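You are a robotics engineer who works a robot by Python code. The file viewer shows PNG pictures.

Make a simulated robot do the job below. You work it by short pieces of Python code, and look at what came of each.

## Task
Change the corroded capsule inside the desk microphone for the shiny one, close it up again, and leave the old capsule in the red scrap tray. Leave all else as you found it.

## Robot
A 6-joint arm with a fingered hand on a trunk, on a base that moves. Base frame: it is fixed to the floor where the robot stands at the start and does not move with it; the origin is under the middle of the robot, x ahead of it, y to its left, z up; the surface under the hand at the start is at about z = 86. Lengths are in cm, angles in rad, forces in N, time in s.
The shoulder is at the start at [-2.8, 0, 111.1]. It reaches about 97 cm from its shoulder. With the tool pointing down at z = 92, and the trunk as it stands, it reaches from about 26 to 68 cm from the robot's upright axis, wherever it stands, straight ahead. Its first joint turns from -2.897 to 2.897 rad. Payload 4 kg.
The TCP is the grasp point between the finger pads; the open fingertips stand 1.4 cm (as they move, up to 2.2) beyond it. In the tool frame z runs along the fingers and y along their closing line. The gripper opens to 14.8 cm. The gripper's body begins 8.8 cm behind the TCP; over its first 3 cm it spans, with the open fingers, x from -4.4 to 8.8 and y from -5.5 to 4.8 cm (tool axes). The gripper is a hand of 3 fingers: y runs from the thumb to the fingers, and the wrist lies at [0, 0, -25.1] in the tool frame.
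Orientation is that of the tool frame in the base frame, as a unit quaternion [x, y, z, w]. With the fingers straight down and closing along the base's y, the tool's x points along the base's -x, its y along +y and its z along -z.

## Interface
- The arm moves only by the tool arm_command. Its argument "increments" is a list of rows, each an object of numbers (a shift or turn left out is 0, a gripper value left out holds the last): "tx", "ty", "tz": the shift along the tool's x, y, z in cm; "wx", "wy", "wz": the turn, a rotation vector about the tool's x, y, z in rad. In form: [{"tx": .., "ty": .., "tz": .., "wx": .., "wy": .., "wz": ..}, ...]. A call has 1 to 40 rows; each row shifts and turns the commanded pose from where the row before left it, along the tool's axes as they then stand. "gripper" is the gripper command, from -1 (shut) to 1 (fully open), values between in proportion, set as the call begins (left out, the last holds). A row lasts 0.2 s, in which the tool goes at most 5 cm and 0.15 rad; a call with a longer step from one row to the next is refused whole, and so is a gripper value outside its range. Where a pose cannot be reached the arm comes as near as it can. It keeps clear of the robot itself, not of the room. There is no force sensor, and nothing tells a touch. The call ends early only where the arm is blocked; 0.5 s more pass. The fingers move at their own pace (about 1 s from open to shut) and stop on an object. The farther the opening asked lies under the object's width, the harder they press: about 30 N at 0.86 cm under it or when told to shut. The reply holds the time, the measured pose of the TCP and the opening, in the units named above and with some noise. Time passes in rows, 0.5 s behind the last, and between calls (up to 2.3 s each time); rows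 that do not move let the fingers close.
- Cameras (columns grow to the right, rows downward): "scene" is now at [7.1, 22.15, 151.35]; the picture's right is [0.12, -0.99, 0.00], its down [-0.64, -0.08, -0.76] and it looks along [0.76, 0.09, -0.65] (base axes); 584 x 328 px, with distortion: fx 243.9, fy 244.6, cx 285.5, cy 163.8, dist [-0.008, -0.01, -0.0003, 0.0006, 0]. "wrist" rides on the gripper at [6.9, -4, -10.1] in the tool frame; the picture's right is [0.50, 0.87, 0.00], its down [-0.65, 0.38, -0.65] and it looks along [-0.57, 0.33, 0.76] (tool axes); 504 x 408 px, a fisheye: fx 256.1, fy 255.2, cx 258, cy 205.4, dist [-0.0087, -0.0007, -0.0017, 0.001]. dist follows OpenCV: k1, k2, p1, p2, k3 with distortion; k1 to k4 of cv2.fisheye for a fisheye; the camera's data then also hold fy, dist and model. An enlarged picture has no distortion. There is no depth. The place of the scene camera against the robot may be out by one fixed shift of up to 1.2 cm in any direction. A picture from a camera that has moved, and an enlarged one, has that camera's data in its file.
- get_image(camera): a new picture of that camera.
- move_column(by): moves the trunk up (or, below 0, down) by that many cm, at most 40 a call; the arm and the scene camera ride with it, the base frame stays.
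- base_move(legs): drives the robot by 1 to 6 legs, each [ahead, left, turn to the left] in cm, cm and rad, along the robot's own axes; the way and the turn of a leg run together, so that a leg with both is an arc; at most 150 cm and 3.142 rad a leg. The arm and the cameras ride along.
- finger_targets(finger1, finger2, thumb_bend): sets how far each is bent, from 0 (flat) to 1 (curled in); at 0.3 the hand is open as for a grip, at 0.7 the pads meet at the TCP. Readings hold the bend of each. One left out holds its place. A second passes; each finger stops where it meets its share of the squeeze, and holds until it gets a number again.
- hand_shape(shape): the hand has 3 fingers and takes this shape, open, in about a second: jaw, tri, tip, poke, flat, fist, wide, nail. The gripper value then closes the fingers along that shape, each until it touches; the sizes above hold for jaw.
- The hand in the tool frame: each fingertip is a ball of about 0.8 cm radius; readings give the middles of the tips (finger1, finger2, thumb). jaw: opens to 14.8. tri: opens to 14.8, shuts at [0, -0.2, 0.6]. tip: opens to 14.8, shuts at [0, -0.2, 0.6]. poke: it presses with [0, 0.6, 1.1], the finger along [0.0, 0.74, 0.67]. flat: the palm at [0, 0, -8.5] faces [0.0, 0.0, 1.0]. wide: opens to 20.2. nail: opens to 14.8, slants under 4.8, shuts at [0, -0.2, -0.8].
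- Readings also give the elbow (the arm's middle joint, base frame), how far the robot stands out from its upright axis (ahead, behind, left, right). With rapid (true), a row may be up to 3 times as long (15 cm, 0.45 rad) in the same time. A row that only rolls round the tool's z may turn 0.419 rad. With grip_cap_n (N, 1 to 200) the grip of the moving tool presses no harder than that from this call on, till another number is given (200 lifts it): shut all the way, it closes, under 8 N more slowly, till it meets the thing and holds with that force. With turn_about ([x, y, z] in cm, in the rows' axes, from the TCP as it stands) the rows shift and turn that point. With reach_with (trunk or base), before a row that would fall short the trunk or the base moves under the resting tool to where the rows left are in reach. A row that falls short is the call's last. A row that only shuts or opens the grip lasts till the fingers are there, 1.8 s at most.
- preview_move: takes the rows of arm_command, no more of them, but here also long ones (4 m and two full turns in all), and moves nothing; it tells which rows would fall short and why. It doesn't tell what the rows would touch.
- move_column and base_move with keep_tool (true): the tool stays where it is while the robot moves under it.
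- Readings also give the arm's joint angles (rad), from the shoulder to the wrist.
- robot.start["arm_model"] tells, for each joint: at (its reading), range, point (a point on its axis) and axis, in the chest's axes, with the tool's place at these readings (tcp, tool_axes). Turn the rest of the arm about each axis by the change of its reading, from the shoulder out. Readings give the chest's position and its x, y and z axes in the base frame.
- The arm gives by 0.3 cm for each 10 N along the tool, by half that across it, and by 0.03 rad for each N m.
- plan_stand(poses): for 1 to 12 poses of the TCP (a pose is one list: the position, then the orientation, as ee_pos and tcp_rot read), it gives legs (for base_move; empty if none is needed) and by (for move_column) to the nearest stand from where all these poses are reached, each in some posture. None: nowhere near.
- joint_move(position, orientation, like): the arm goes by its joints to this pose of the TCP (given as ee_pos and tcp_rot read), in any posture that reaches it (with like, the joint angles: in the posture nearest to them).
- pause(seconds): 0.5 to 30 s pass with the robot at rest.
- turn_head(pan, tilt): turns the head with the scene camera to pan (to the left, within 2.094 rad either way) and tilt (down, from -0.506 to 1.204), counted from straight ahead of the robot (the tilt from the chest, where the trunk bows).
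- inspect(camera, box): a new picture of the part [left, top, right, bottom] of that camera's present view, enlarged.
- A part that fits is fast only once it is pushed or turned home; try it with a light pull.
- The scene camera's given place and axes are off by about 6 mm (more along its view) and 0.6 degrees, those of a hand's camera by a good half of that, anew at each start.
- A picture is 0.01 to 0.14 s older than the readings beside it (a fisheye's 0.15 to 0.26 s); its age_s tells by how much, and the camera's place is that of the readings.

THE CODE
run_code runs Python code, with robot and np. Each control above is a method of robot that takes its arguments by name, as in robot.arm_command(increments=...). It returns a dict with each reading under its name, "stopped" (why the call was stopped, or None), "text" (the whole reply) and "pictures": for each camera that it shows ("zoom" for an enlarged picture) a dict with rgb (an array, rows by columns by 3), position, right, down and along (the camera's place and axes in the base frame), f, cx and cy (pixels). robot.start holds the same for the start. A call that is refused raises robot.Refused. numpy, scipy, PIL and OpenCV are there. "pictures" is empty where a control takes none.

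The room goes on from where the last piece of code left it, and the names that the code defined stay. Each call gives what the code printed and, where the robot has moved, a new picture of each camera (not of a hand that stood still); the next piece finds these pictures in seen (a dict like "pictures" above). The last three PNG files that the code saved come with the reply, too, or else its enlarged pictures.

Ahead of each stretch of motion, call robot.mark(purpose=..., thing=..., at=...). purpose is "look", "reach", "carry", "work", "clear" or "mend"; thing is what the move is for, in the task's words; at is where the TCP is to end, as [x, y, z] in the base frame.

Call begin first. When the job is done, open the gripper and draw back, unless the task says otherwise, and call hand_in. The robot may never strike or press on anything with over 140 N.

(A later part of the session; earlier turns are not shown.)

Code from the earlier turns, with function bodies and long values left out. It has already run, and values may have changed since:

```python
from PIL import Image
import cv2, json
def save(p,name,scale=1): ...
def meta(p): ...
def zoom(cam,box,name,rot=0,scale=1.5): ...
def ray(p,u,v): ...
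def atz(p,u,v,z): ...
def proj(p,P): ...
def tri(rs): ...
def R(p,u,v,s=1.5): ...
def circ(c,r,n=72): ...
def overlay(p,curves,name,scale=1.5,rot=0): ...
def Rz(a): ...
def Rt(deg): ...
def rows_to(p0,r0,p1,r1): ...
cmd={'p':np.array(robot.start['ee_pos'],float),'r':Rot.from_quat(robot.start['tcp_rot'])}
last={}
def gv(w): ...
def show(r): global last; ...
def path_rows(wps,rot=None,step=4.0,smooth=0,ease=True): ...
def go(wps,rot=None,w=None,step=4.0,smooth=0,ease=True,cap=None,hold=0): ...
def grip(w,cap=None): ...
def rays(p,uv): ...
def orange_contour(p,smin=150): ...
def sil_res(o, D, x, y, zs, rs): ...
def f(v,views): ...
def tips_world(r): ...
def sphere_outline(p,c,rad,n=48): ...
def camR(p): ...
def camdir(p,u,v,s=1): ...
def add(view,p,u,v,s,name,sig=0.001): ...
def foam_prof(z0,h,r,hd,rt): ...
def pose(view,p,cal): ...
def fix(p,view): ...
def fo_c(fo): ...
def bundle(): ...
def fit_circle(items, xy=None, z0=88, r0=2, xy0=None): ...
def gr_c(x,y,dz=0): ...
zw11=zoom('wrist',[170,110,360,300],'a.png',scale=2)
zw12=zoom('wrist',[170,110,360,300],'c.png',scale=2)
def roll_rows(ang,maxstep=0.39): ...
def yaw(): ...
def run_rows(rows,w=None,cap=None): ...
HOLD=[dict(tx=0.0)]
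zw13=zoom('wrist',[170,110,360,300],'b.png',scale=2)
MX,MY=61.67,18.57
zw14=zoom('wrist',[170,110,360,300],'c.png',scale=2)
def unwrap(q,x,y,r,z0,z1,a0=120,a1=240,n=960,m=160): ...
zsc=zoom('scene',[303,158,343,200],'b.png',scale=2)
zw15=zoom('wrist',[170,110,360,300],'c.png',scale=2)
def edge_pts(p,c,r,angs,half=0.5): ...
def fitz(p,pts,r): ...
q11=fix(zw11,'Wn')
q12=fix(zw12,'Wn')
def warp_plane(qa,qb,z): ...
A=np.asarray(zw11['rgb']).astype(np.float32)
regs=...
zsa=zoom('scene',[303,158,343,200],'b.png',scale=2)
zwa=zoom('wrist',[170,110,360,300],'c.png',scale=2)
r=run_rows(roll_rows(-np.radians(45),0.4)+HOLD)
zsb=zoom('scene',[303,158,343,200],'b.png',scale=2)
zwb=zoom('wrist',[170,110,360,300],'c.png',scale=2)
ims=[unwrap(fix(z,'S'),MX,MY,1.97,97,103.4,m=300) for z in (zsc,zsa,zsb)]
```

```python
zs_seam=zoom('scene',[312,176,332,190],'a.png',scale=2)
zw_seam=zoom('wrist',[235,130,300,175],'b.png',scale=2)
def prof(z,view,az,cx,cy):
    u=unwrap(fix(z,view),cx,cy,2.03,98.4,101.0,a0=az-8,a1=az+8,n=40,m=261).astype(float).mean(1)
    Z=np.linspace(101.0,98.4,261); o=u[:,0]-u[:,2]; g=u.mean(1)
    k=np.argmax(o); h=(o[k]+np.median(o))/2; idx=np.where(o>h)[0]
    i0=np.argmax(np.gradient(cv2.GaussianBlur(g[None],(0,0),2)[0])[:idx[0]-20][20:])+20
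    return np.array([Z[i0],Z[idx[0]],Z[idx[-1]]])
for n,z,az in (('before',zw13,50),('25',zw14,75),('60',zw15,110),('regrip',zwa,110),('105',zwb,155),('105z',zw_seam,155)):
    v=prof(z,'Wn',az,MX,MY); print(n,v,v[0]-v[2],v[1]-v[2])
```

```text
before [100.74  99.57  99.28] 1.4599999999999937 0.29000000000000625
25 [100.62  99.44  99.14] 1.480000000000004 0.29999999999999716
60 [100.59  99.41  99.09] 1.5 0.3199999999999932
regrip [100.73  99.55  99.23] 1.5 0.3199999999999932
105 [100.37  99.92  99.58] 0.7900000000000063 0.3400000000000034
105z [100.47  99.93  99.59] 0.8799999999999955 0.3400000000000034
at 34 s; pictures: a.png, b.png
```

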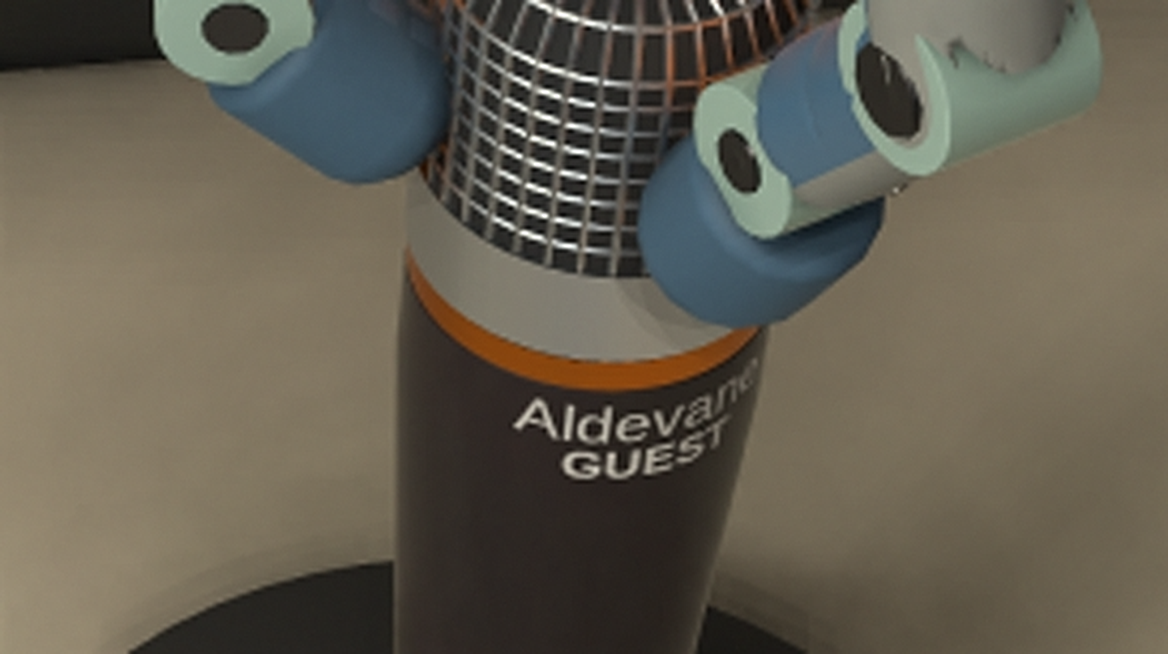

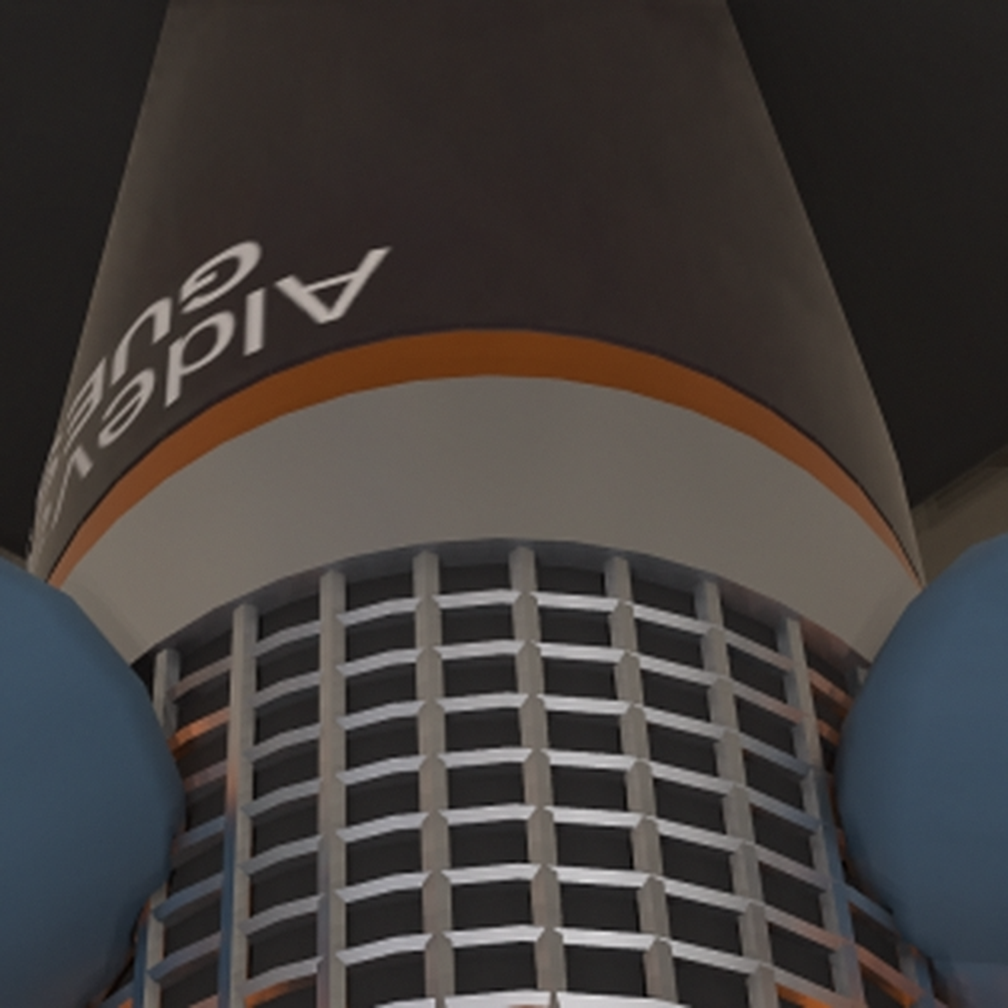

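```python
def screw_rows(ang,dz,maxstep=0.39):
    # pure rolls, with the small axial follow in rows of its own kind at the start
    return roll_rows(ang,maxstep)
robot.mark(purpose='work',thing='grille of the desk microphone',at=[MX,MY,102.0])
rows=[dict(tz=-0.1,wz=-0.14)]+roll_rows(-np.radians(135)+0.14,0.38)+HOLD*2
r=run_rows(rows)
zs_seam=zoom('scene',[303,158,343,200],'a.png',scale=2)
zw_seam=zoom('wrist',[235,130,300,175],'b.png',scale=2)
zwb=zoom('wrist',[170,110,360,300],'c.png',scale=2)
v=prof(zw_seam,'Wn',290,MX,MY); print(v,v[1]-v[2])
```

```text
t 35.5 pos [61.91, 18.46, 101.97] rot [-0.642, 0.767, -0.002, -0.003] w 3.28 bend [0.63, 0.61, 0.62] stopped None
   cmd [ 61.77  18.72 102.  ] tips [[2.01, 1.0, 0.5], [-2.23, 1.33, 0.46], [-0.06, -2.14, 0.49]] q [-0.293, 0.806, 0.0, 0.813, -0.049, 1.384, -2.663]
   yaw 80.00000000000007 ["joints allow a turn about the tool's z of: [5.585, -0.349]"]
[100.8   99.6   99.22] 0.38000000000000966
at 36 s; pictures: scene, wrist, a.png, b.png, c.png
```

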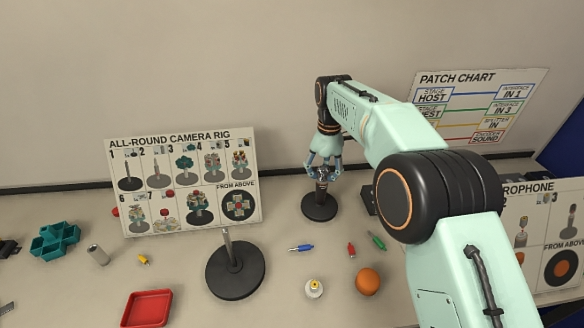

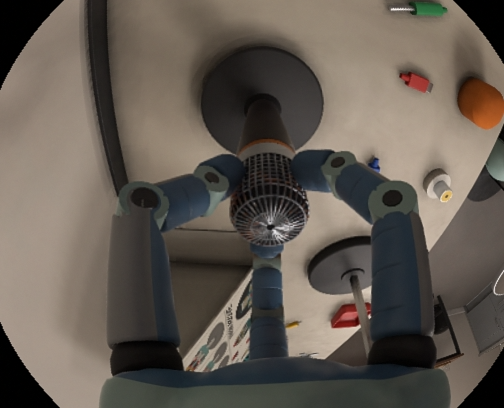

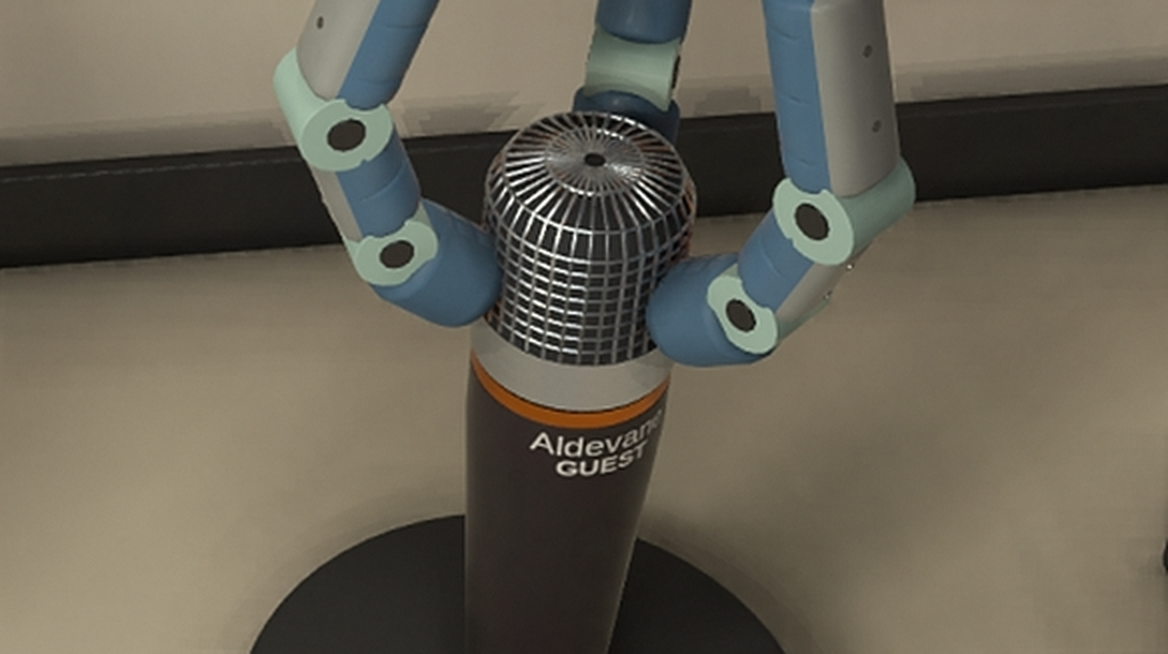

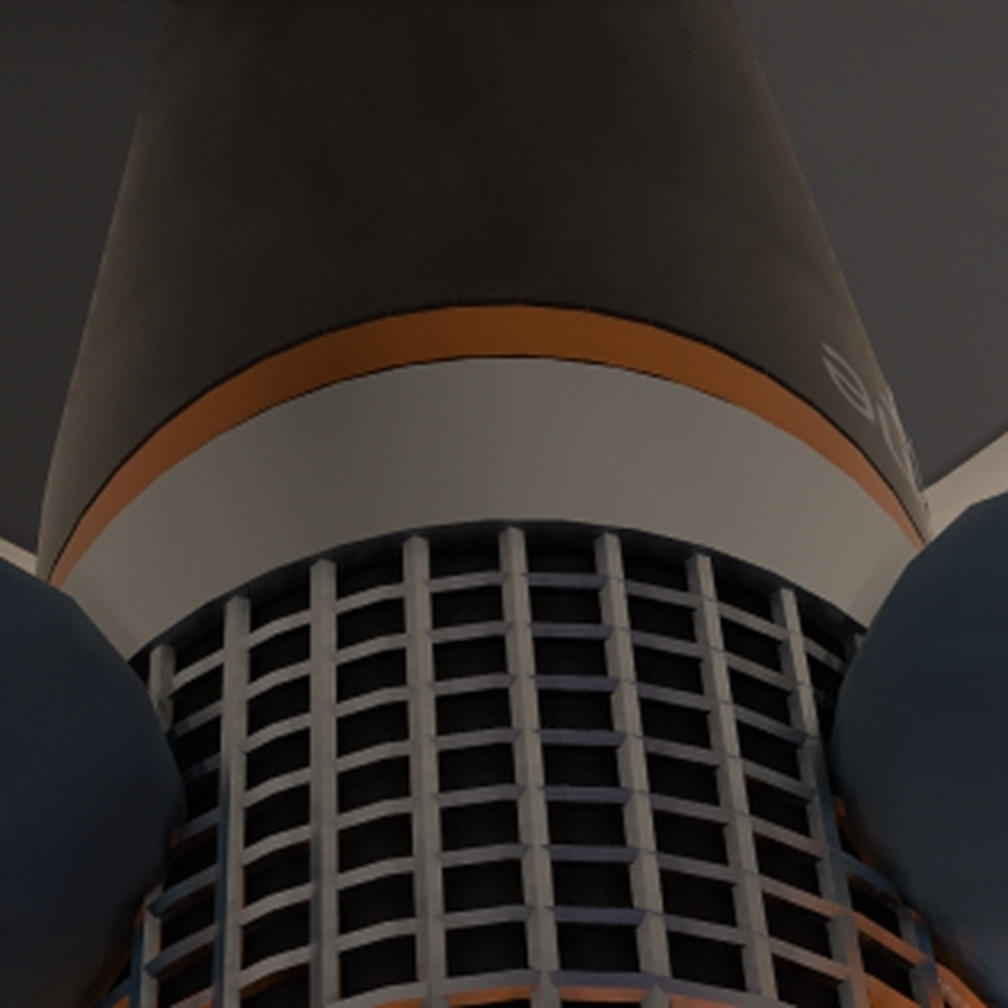

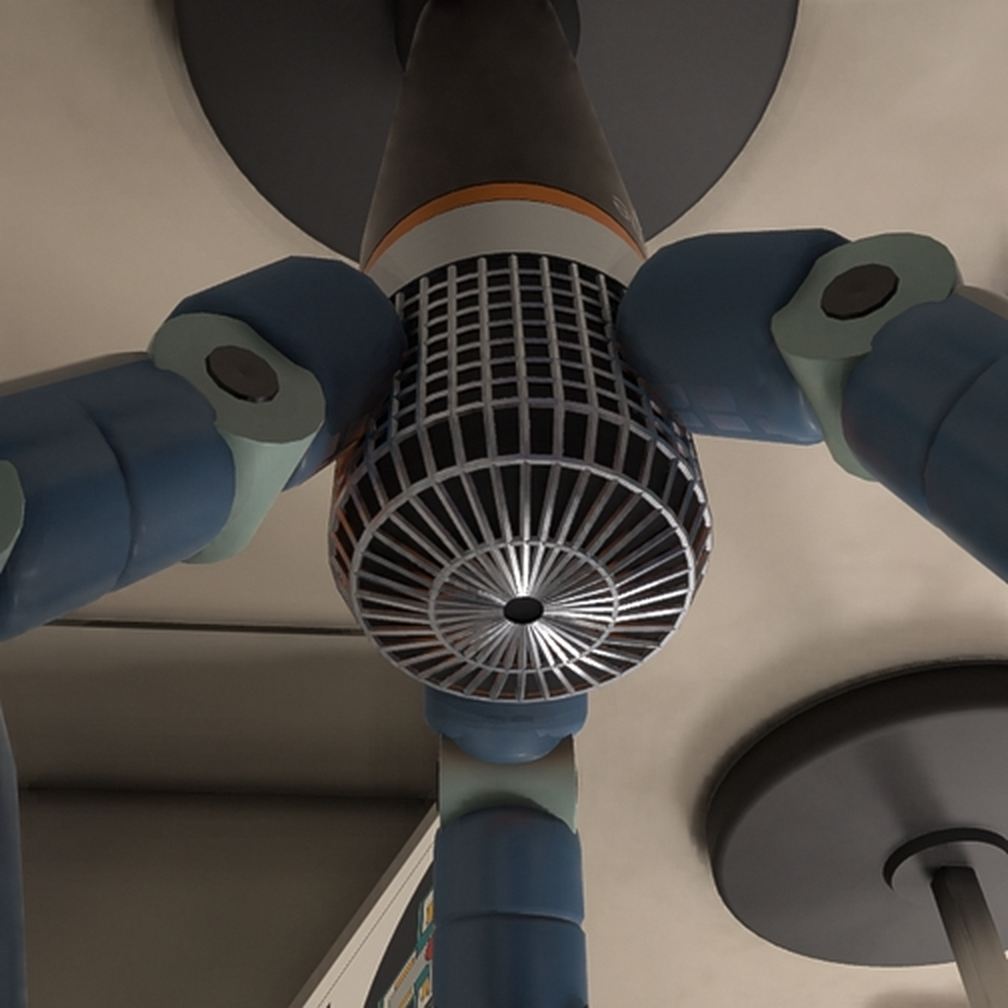

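```python
r=go([cmd['p']+[0,0,0.3]],hold=2)
zs_seam=zoom('scene',[303,158,343,200],'a.png',scale=2)
zw_seam=zoom('wrist',[235,130,300,175],'b.png',scale=2)
v=prof(zw_seam,'Wn',290,MX,MY); print(v,v[1]-v[2])
```

```text
t 36.2 pos [61.79, 18.56, 102.21] rot [-0.642, 0.767, -0.002, -0.004] w 3.26 bend [0.63, 0.61, 0.62] stopped None
   cmd [ 61.77  18.72 102.3 ] tips [[2.01, 1.0, 0.5], [-2.23, 1.33, 0.46], [-0.06, -2.14, 0.49]] q [-0.295, 0.808, 0.0, 0.808, -0.049, 1.391, -2.662]
[100.02  99.8   99.41] 0.39000000000000057
at 36 s; pictures: scene, wrist, a.png, b.png
```

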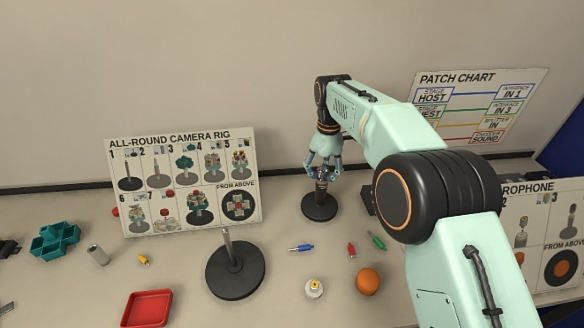

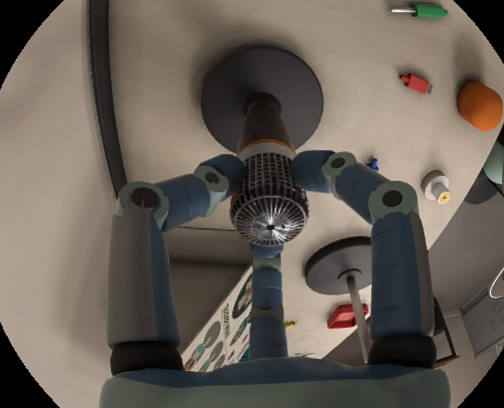

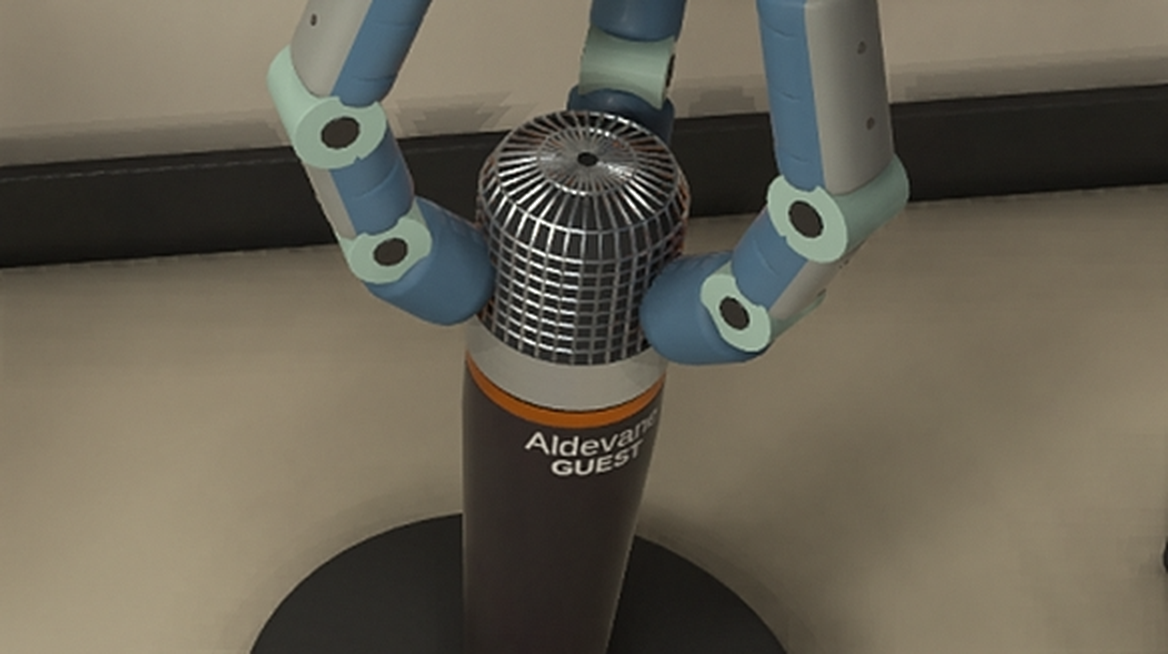

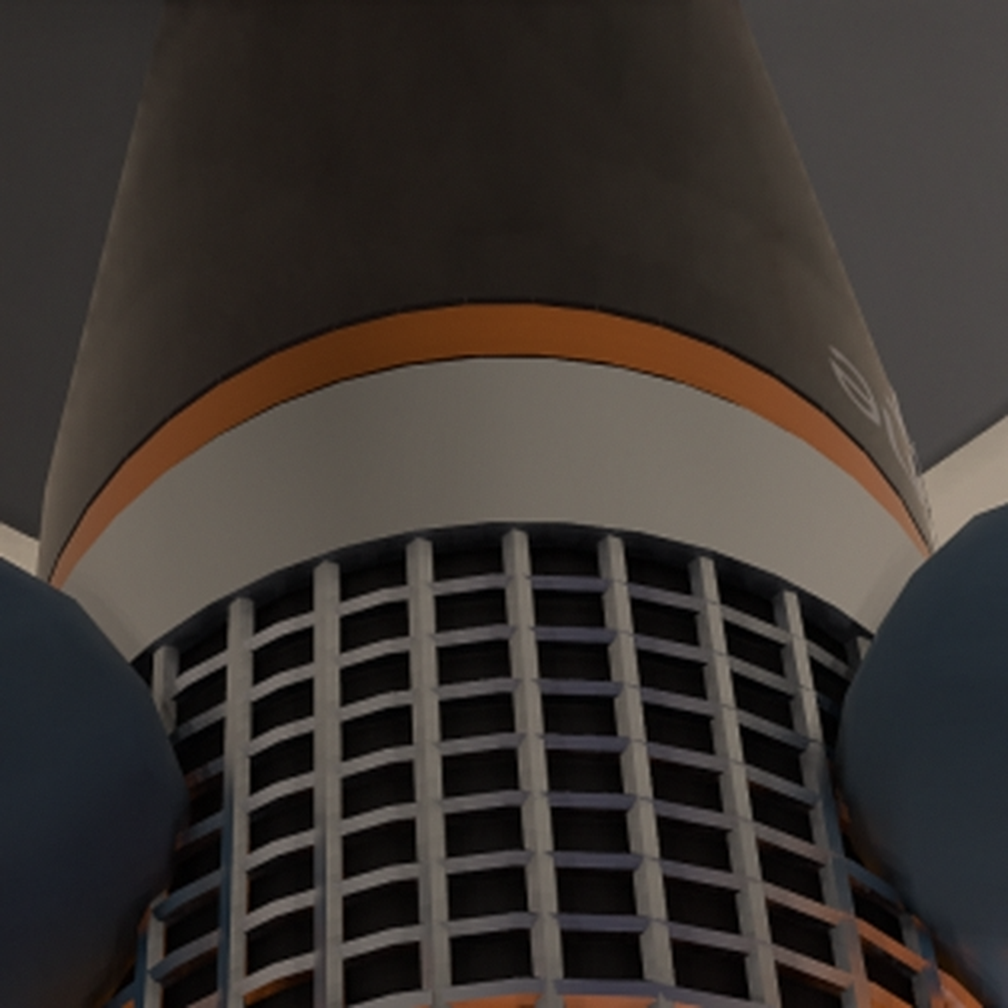

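```python
robot.mark(purpose='work',thing='grille of the desk microphone',at=[MX,MY,102.1])
r=go([cmd['p']+[0,0,-0.25]])
ST=np.radians(315)
r=run_rows(HOLD*2+roll_rows(ST,0.41),w=5.6)
r=grip(0,cap=20)
zs_a=zoom('scene',[303,158,343,200],'c.png',scale=2)
r=run_rows([dict(tz=-0.08,wz=-0.14)]+roll_rows(-ST/2+0.14,0.4)+[dict(tz=-0.08,wz=-0.14)]+roll_rows(-ST/2+0.14,0.4)+HOLD*2)
zs_seam=zoom('scene',[303,158,343,200],'a.png',scale=2)
zw_seam=zoom('wrist',[235,130,300,175],'b.png',scale=2)
```

```text
t 36.8 pos [61.85, 18.52, 102.01] rot [-0.642, 0.767, -0.002, -0.003] w 3.29 bend [0.63, 0.61, 0.62] stopped None
   cmd [ 61.77  18.72 102.05] tips [[2.01, 1.0, 0.5], [-2.23, 1.33, 0.46], [-0.06, -2.14, 0.49]] q [-0.295, 0.806, 0.0, 0.812, -0.049, 1.386, -2.663]
t 41.7 pos [61.73, 18.63, 102.18] rot [0.887, -0.462, -0.002, 0.0] w 5.68 bend [0.55, 0.55, 0.55] stopped None
   cmd [ 61.77  18.72 102.05] tips [[3.13, 1.86, 0.55], [-3.04, 1.82, 0.63], [0.04, -3.58, 0.65]] q [-0.293, 0.805, 0.0, 0.815, -0.038, 1.384, 2.829]
   yaw 125.00000000000009 ["joints allow a turn about the tool's z of: [0.175, -5.76]"]
t 43.2 pos [61.73, 18.62, 102.0] rot [0.887, -0.462, -0.002, 0.0] w 3.46 bend [0.61, 0.62, 0.61] stopped None
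   cmd [ 61.77  18.72 102.05] tips [[2.2, 1.18, 0.56], [-2.06, 1.25, 0.51], [0.04, -2.45, 0.58]] q [-0.293, 0.801, 0.0, 0.822, -0.04, 1.379, 2.827]
t 47.0 pos [61.91, 18.6, 102.22] rot [-0.642, 0.767, 0.001, -0.003] w 3.34 bend [0.61, 0.62, 0.61] stopped None
   cmd [ 61.77  18.72 102.21] tips [[2.24, 1.07, 0.56], [-2.06, 1.25, 0.51], [0.02, -2.3, 0.59]] q [-0.295, 0.81, 0.0, 0.803, -0.044, 1.395, -2.667]
   yaw 80.00000000000009 ["joints allow a turn about the tool's z of: [5.585, -0.349]"]
at 47 s; pictures: scene, wrist, c.png, a.png, b.png
```

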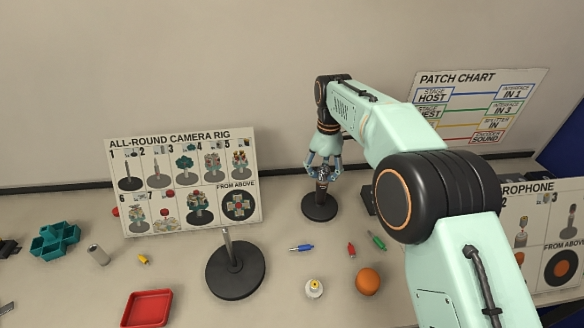

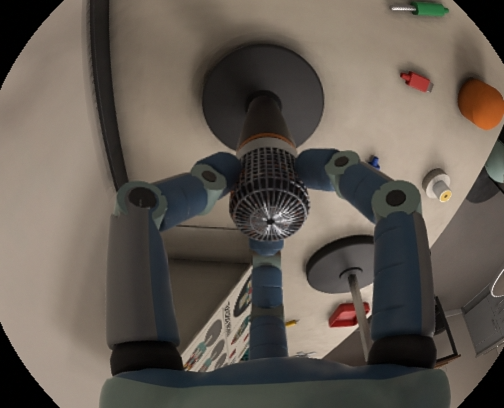

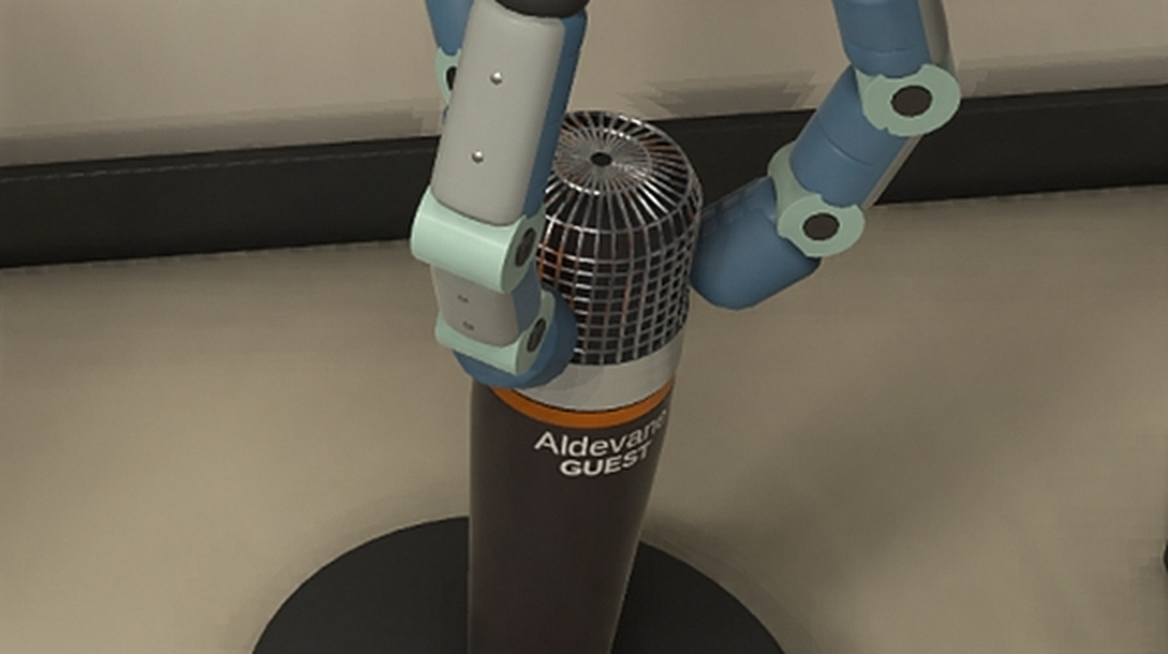

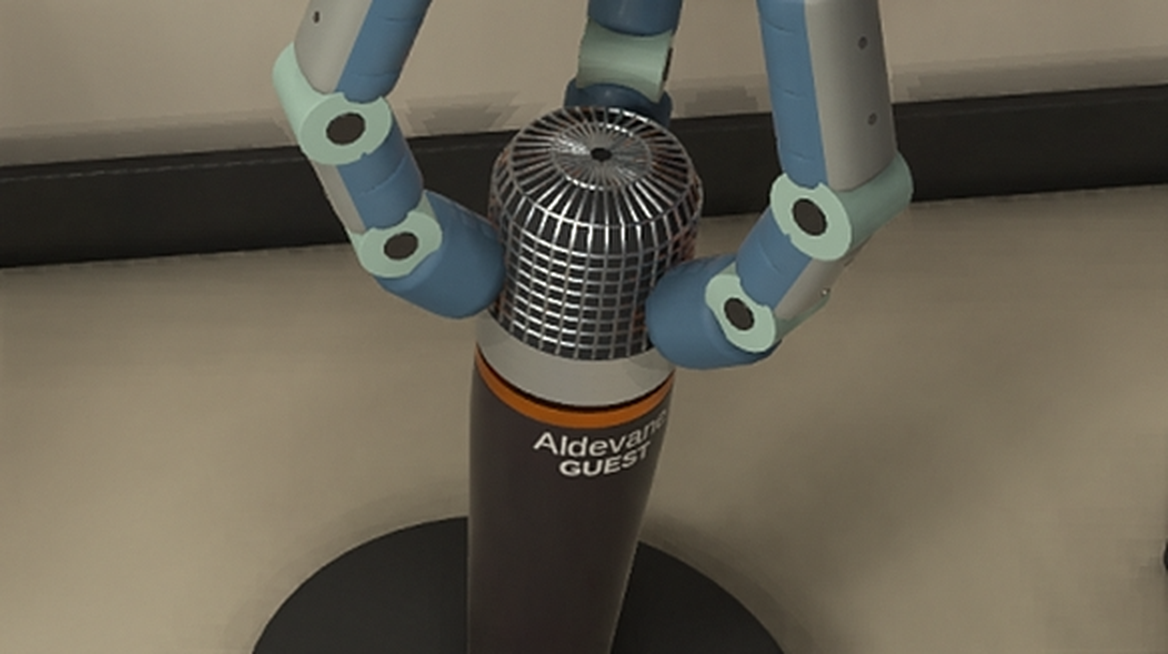

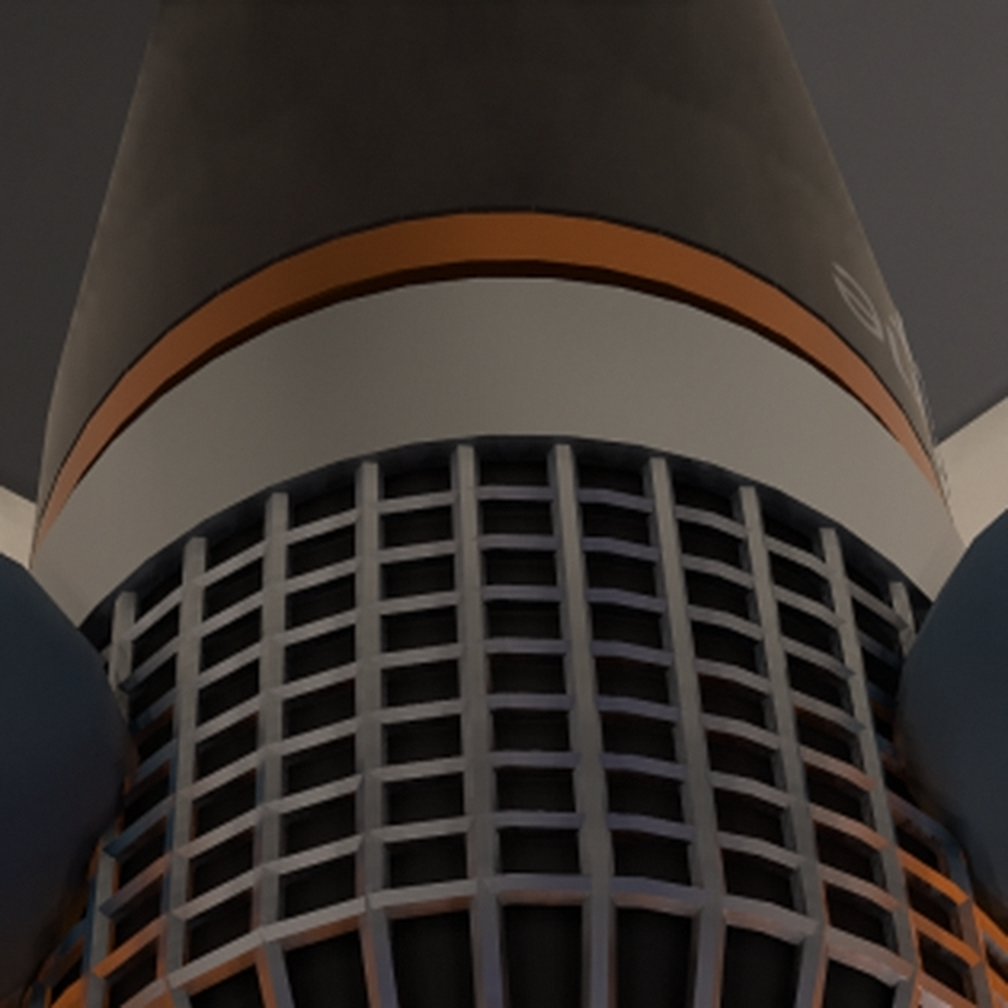

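```python
r=go([cmd['p']+[0,0,0.25]],hold=2)
zs_seam=zoom('scene',[303,158,343,200],'a.png',scale=2)
zw_seam=zoom('wrist',[235,130,300,175],'b.png',scale=2)
```

```text
t 48.0 pos [61.69, 18.61, 102.2] rot [-0.642, 0.767, 0.001, -0.003] w 3.26 bend [0.61, 0.62, 0.61] stopped None
   cmd [ 61.77  18.72 102.46] tips [[2.2, 1.22, 0.6], [-2.06, 1.25, 0.51], [0.02, -2.3, 0.59]] q [-0.295, 0.806, 0.0, 0.805, -0.044, 1.396, -2.665]
at 48 s; pictures: scene, wrist, a.png, b.png
```

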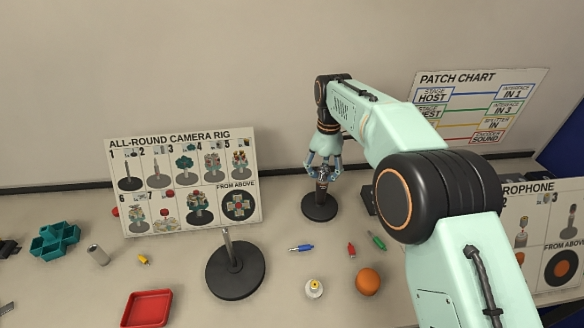

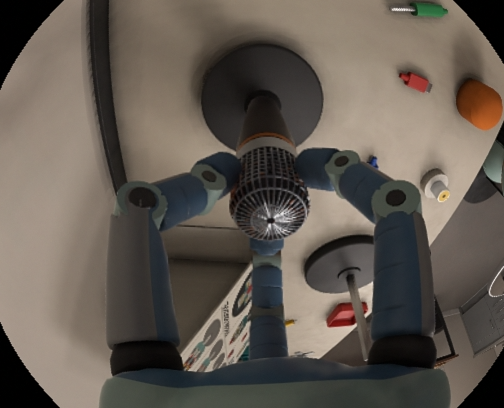

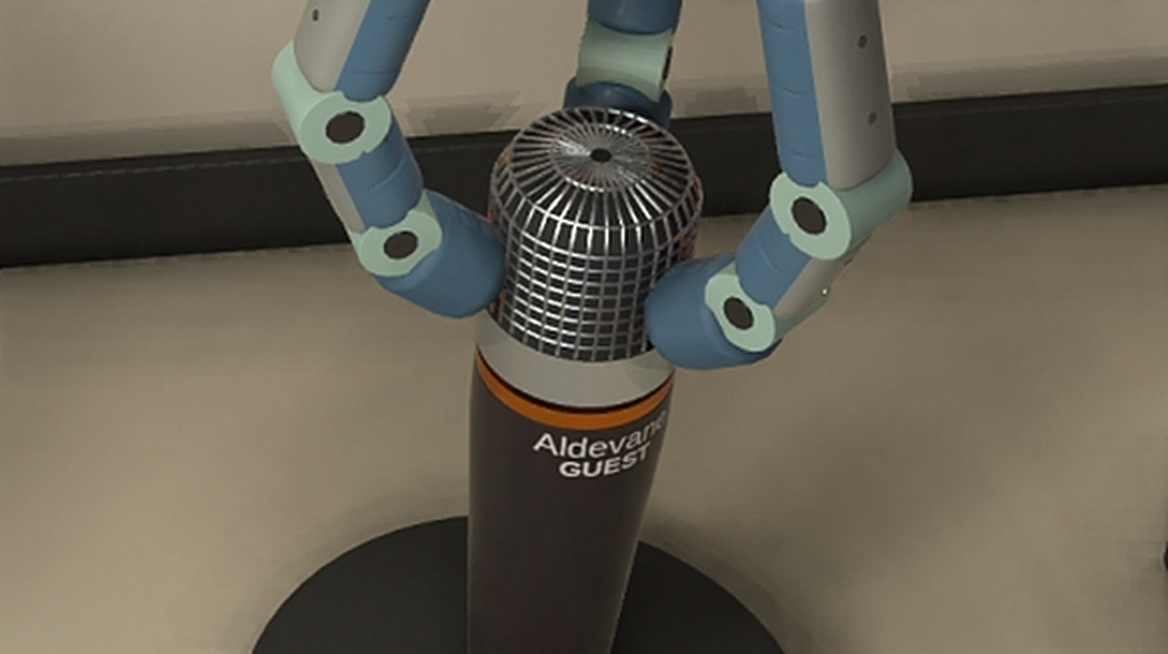

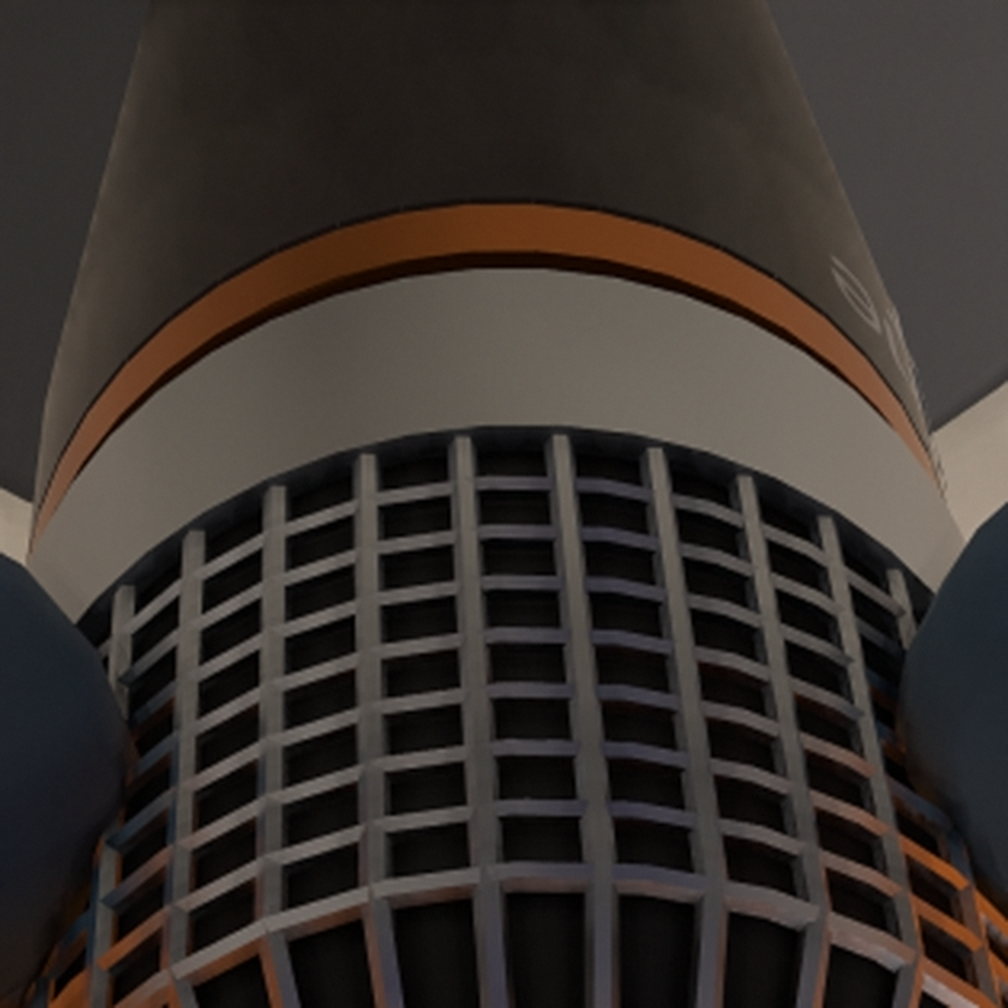

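```python
def unscrew_stroke(z0):
    robot.mark(purpose='work',thing='grille of the desk microphone',at=[MX,MY,z0+0.4])
    dz=cmd['p'][2]-z0
    run_rows([dict(tz=float(dz))]+HOLD+roll_rows(ST,0.41),w=5.6)
    grip(0,cap=20)
    return run_rows([dict(tz=-0.1,wz=-0.14)]+roll_rows(-ST+0.28,0.41)+[dict(tz=-0.3,wz=-0.14)]+HOLD*2)
r=unscrew_stroke(102.15)
zs_seam=zoom('scene',[303,158,343,200],'a.png',scale=2)
zw_seam=zoom('wrist',[235,130,300,175],'b.png',scale=2)
```

```text
t 51.6 pos [61.95, 18.76, 102.03] rot [0.886, -0.464, -0.001, 0.0] w 5.61 bend [0.55, 0.55, 0.55] stopped None
   cmd [ 61.77  18.72 102.15] tips [[3.08, 1.82, 0.63], [-3.1, 1.81, 0.55], [-0.01, -3.59, 0.66]] q [-0.295, 0.806, 0.0, 0.812, -0.04, 1.388, 2.834]
   yaw 125.00000000000009 ["joints allow a turn about the tool's z of: [0.175, -5.76]"]
t 53.0 pos [61.63, 18.72, 102.05] rot [0.887, -0.462, -0.002, 0.0] w 3.34 bend [0.61, 0.62, 0.61] stopped None
   cmd [ 61.77  18.72 102.15] tips [[2.19, 1.12, 0.56], [-2.05, 1.09, 0.6], [-0.06, -2.24, 0.55]] q [-0.295, 0.806, 0.0, 0.812, -0.04, 1.388, 2.833]
t 56.7 pos [61.74, 18.7, 102.24] rot [-0.643, 0.766, 0.0, -0.001] w 3.35 bend [0.61, 0.62, 0.61] stopped None
   cmd [ 61.77  18.72 102.55] tips [[2.18, 1.16, 0.56], [-1.91, 1.14, 0.51], [-0.06, -2.24, 0.55]] q [-0.295, 0.805, 0.0, 0.808, -0.044, 1.389, -2.665]
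   yaw 80.00000000000016 ["joints allow a turn about the tool's z of: [5.585, -0.349]"]
at 57 s; pictures: scene, wrist, a.png, b.png
```

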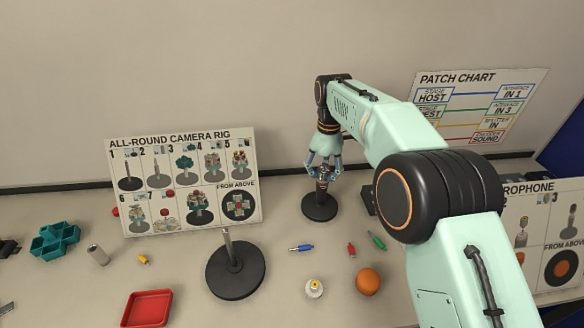

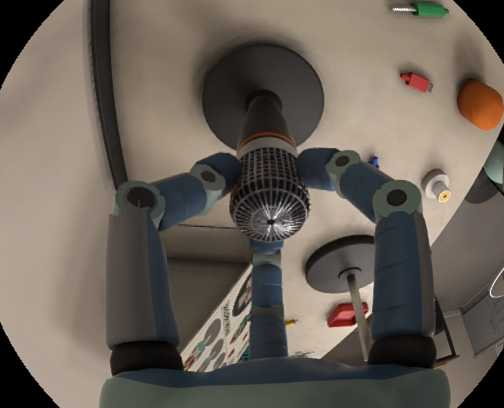

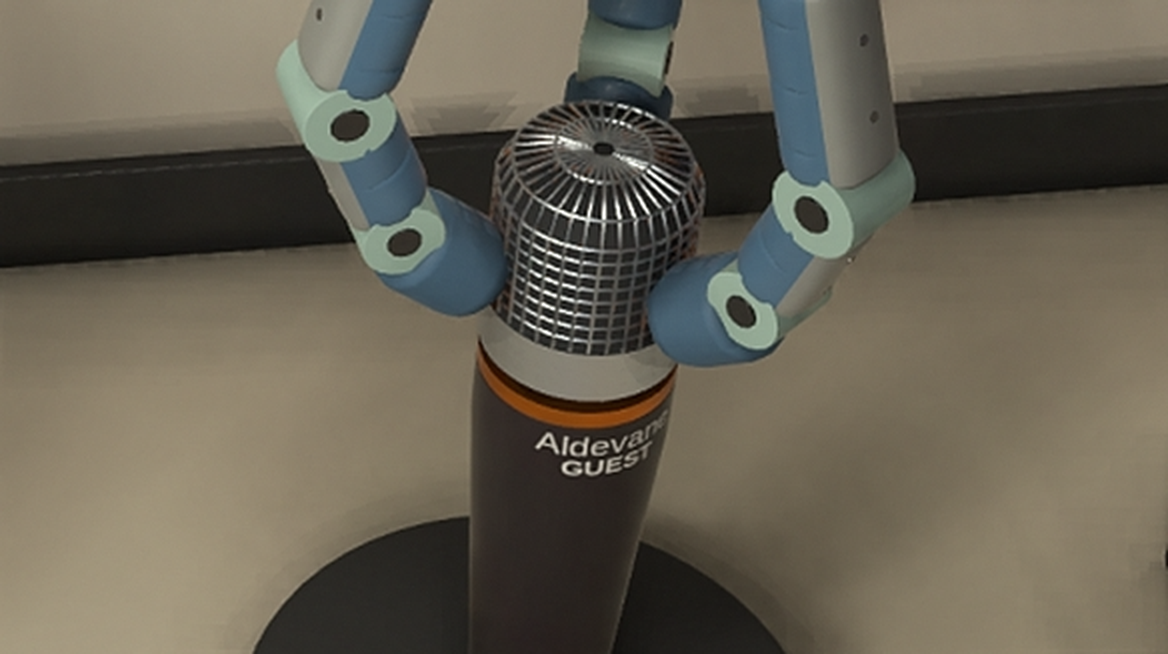

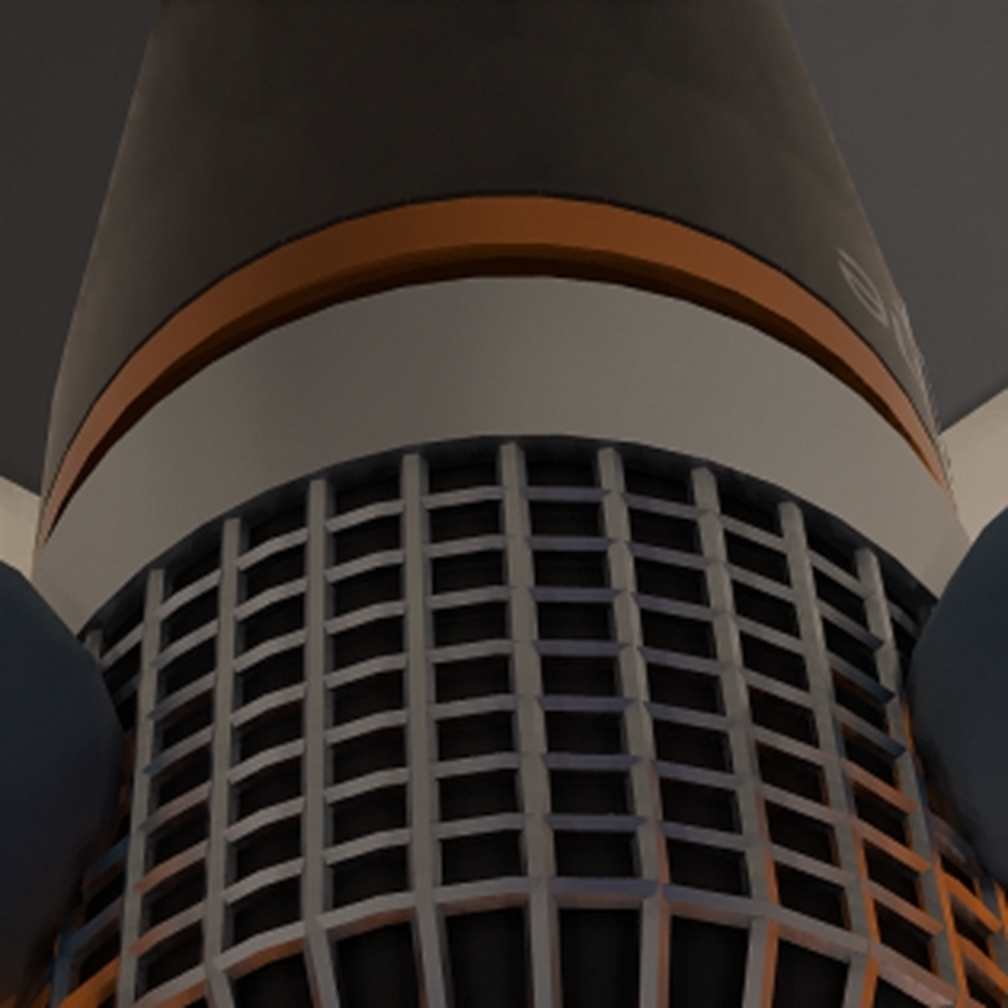

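```python
r=unscrew_stroke(102.25)
zs_seam=zoom('scene',[303,158,343,200],'a.png',scale=2)
zw_seam=zoom('wrist',[235,125,300,170],'b.png',scale=2)
```

```text
t 60.3 pos [61.72, 18.65, 102.19] rot [0.886, -0.464, -0.002, -0.001] w 5.67 bend [0.55, 0.55, 0.55] stopped None
   cmd [ 61.77  18.72 102.25] tips [[3.15, 1.83, 0.66], [-3.04, 1.83, 0.69], [-0.01, -3.55, 0.65]] q [-0.291, 0.806, 0.0, 0.808, -0.038, 1.388, 2.831]
   yaw 125.00000000000018 ["joints allow a turn about the tool's z of: [0.175, -5.76]"]
t 62.0 pos [61.94, 18.64, 102.06] rot [0.888, -0.461, -0.002, 0.0] w 3.26 bend [0.61, 0.62, 0.61] stopped None
   cmd [ 61.77  18.72 102.25] tips [[2.09, 1.23, 0.67], [-2.09, 1.21, 0.51], [0.02, -2.3, 0.47]] q [-0.293, 0.808, 0.0, 0.808, -0.038, 1.388, 2.826]
t 65.8 pos [61.62, 18.57, 102.57] rot [-0.643, 0.766, 0.001, -0.001] w 3.23 bend [0.61, 0.62, 0.61] stopped None
   cmd [ 61.77  18.72 102.65] tips [[2.09, 1.23, 0.67], [-2.01, 1.19, 0.6], [0.02, -2.3, 0.47]] q [-0.291, 0.799, 0.0, 0.81, -0.04, 1.393, -2.67]
   yaw 80.0000000000002 ["joints allow a turn about the tool's z of: [5.585, -0.349]"]
at 66 s; pictures: scene, wrist, a.png, b.png
```

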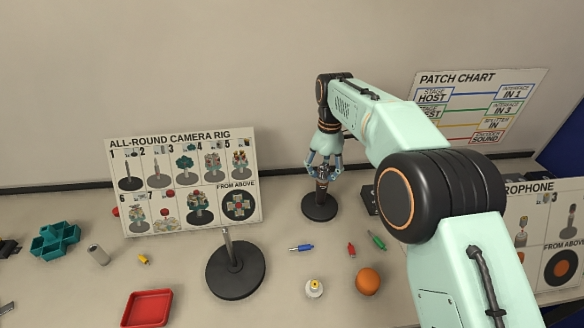

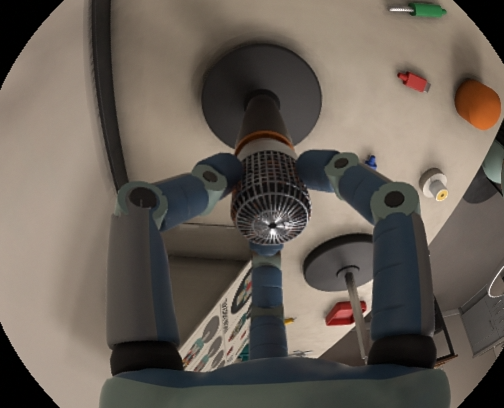

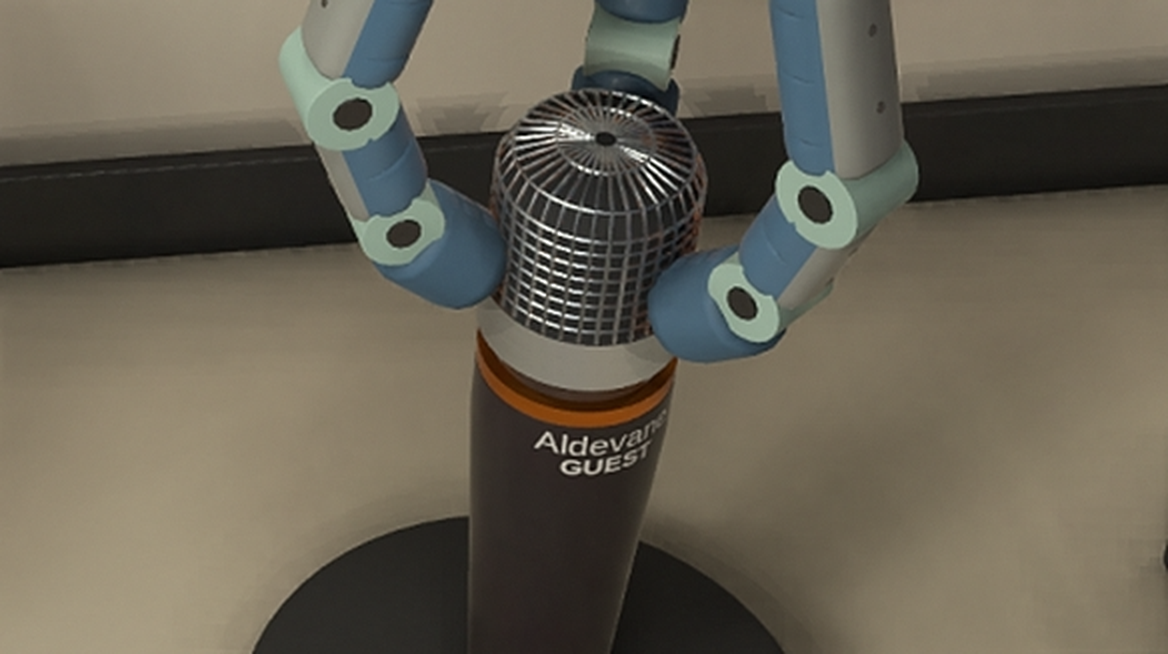

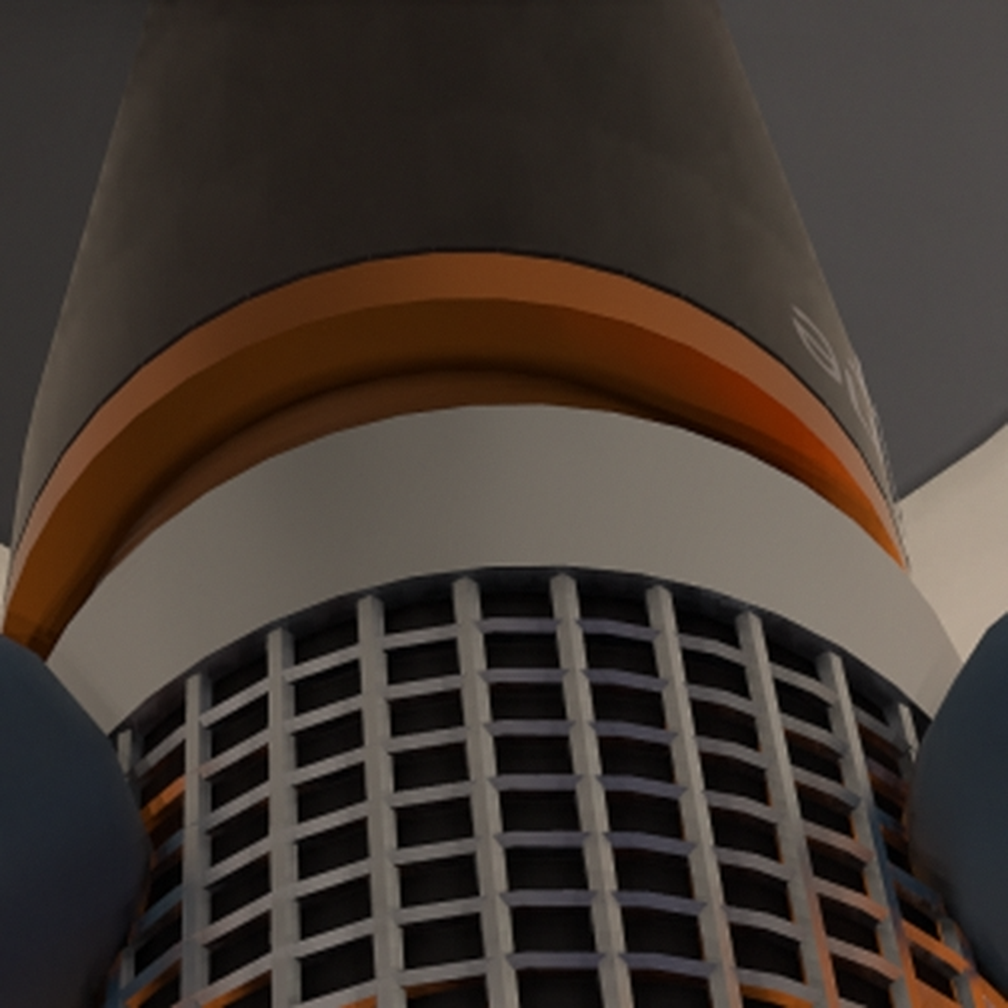

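```python
rd_free=last; cmd_free=cmd['p'].copy()
zw_free=zoom('wrist',[170,110,360,300],'c.png',scale=2)
W_=seen['wrist']
def dark_dot(p,u,v,s=2,rad=14):
    g=np.asarray(p['rgb']).astype(float).mean(2); u=(u+.5)/s-.5; v=(v+.5)/s-.5
    return u,v
g=cv2.GaussianBlur(np.asarray(zw_free['rgb']).astype(np.float32).mean(2),(0,0),4)
sub=g[280:330,245:285]; k=np.unravel_index(np.argmin(sub),sub.shape); uv=(k[1]+245,k[0]+280); print(uv)
dot=tri([ray(fix(zw_free,'Wn'),*uv),R(fix(zs_seam,'S'),605.5,138.5,2)]); print(dot)
GH=103.88-99.35
gb=dot[0][2]-GH; print('grille bottom',gb,'below tcp',rd_free['ee_pos'][2]-gb)
```

```text
(np.int64(266), np.int64(301))
(array([ 61.556,  18.517, 104.634]), [0.017799845480139707, 0.01779984548014984])
grille bottom 100.1038053531578 below tcp 2.4661946468421974
at 66 s; pictures: c.png
```

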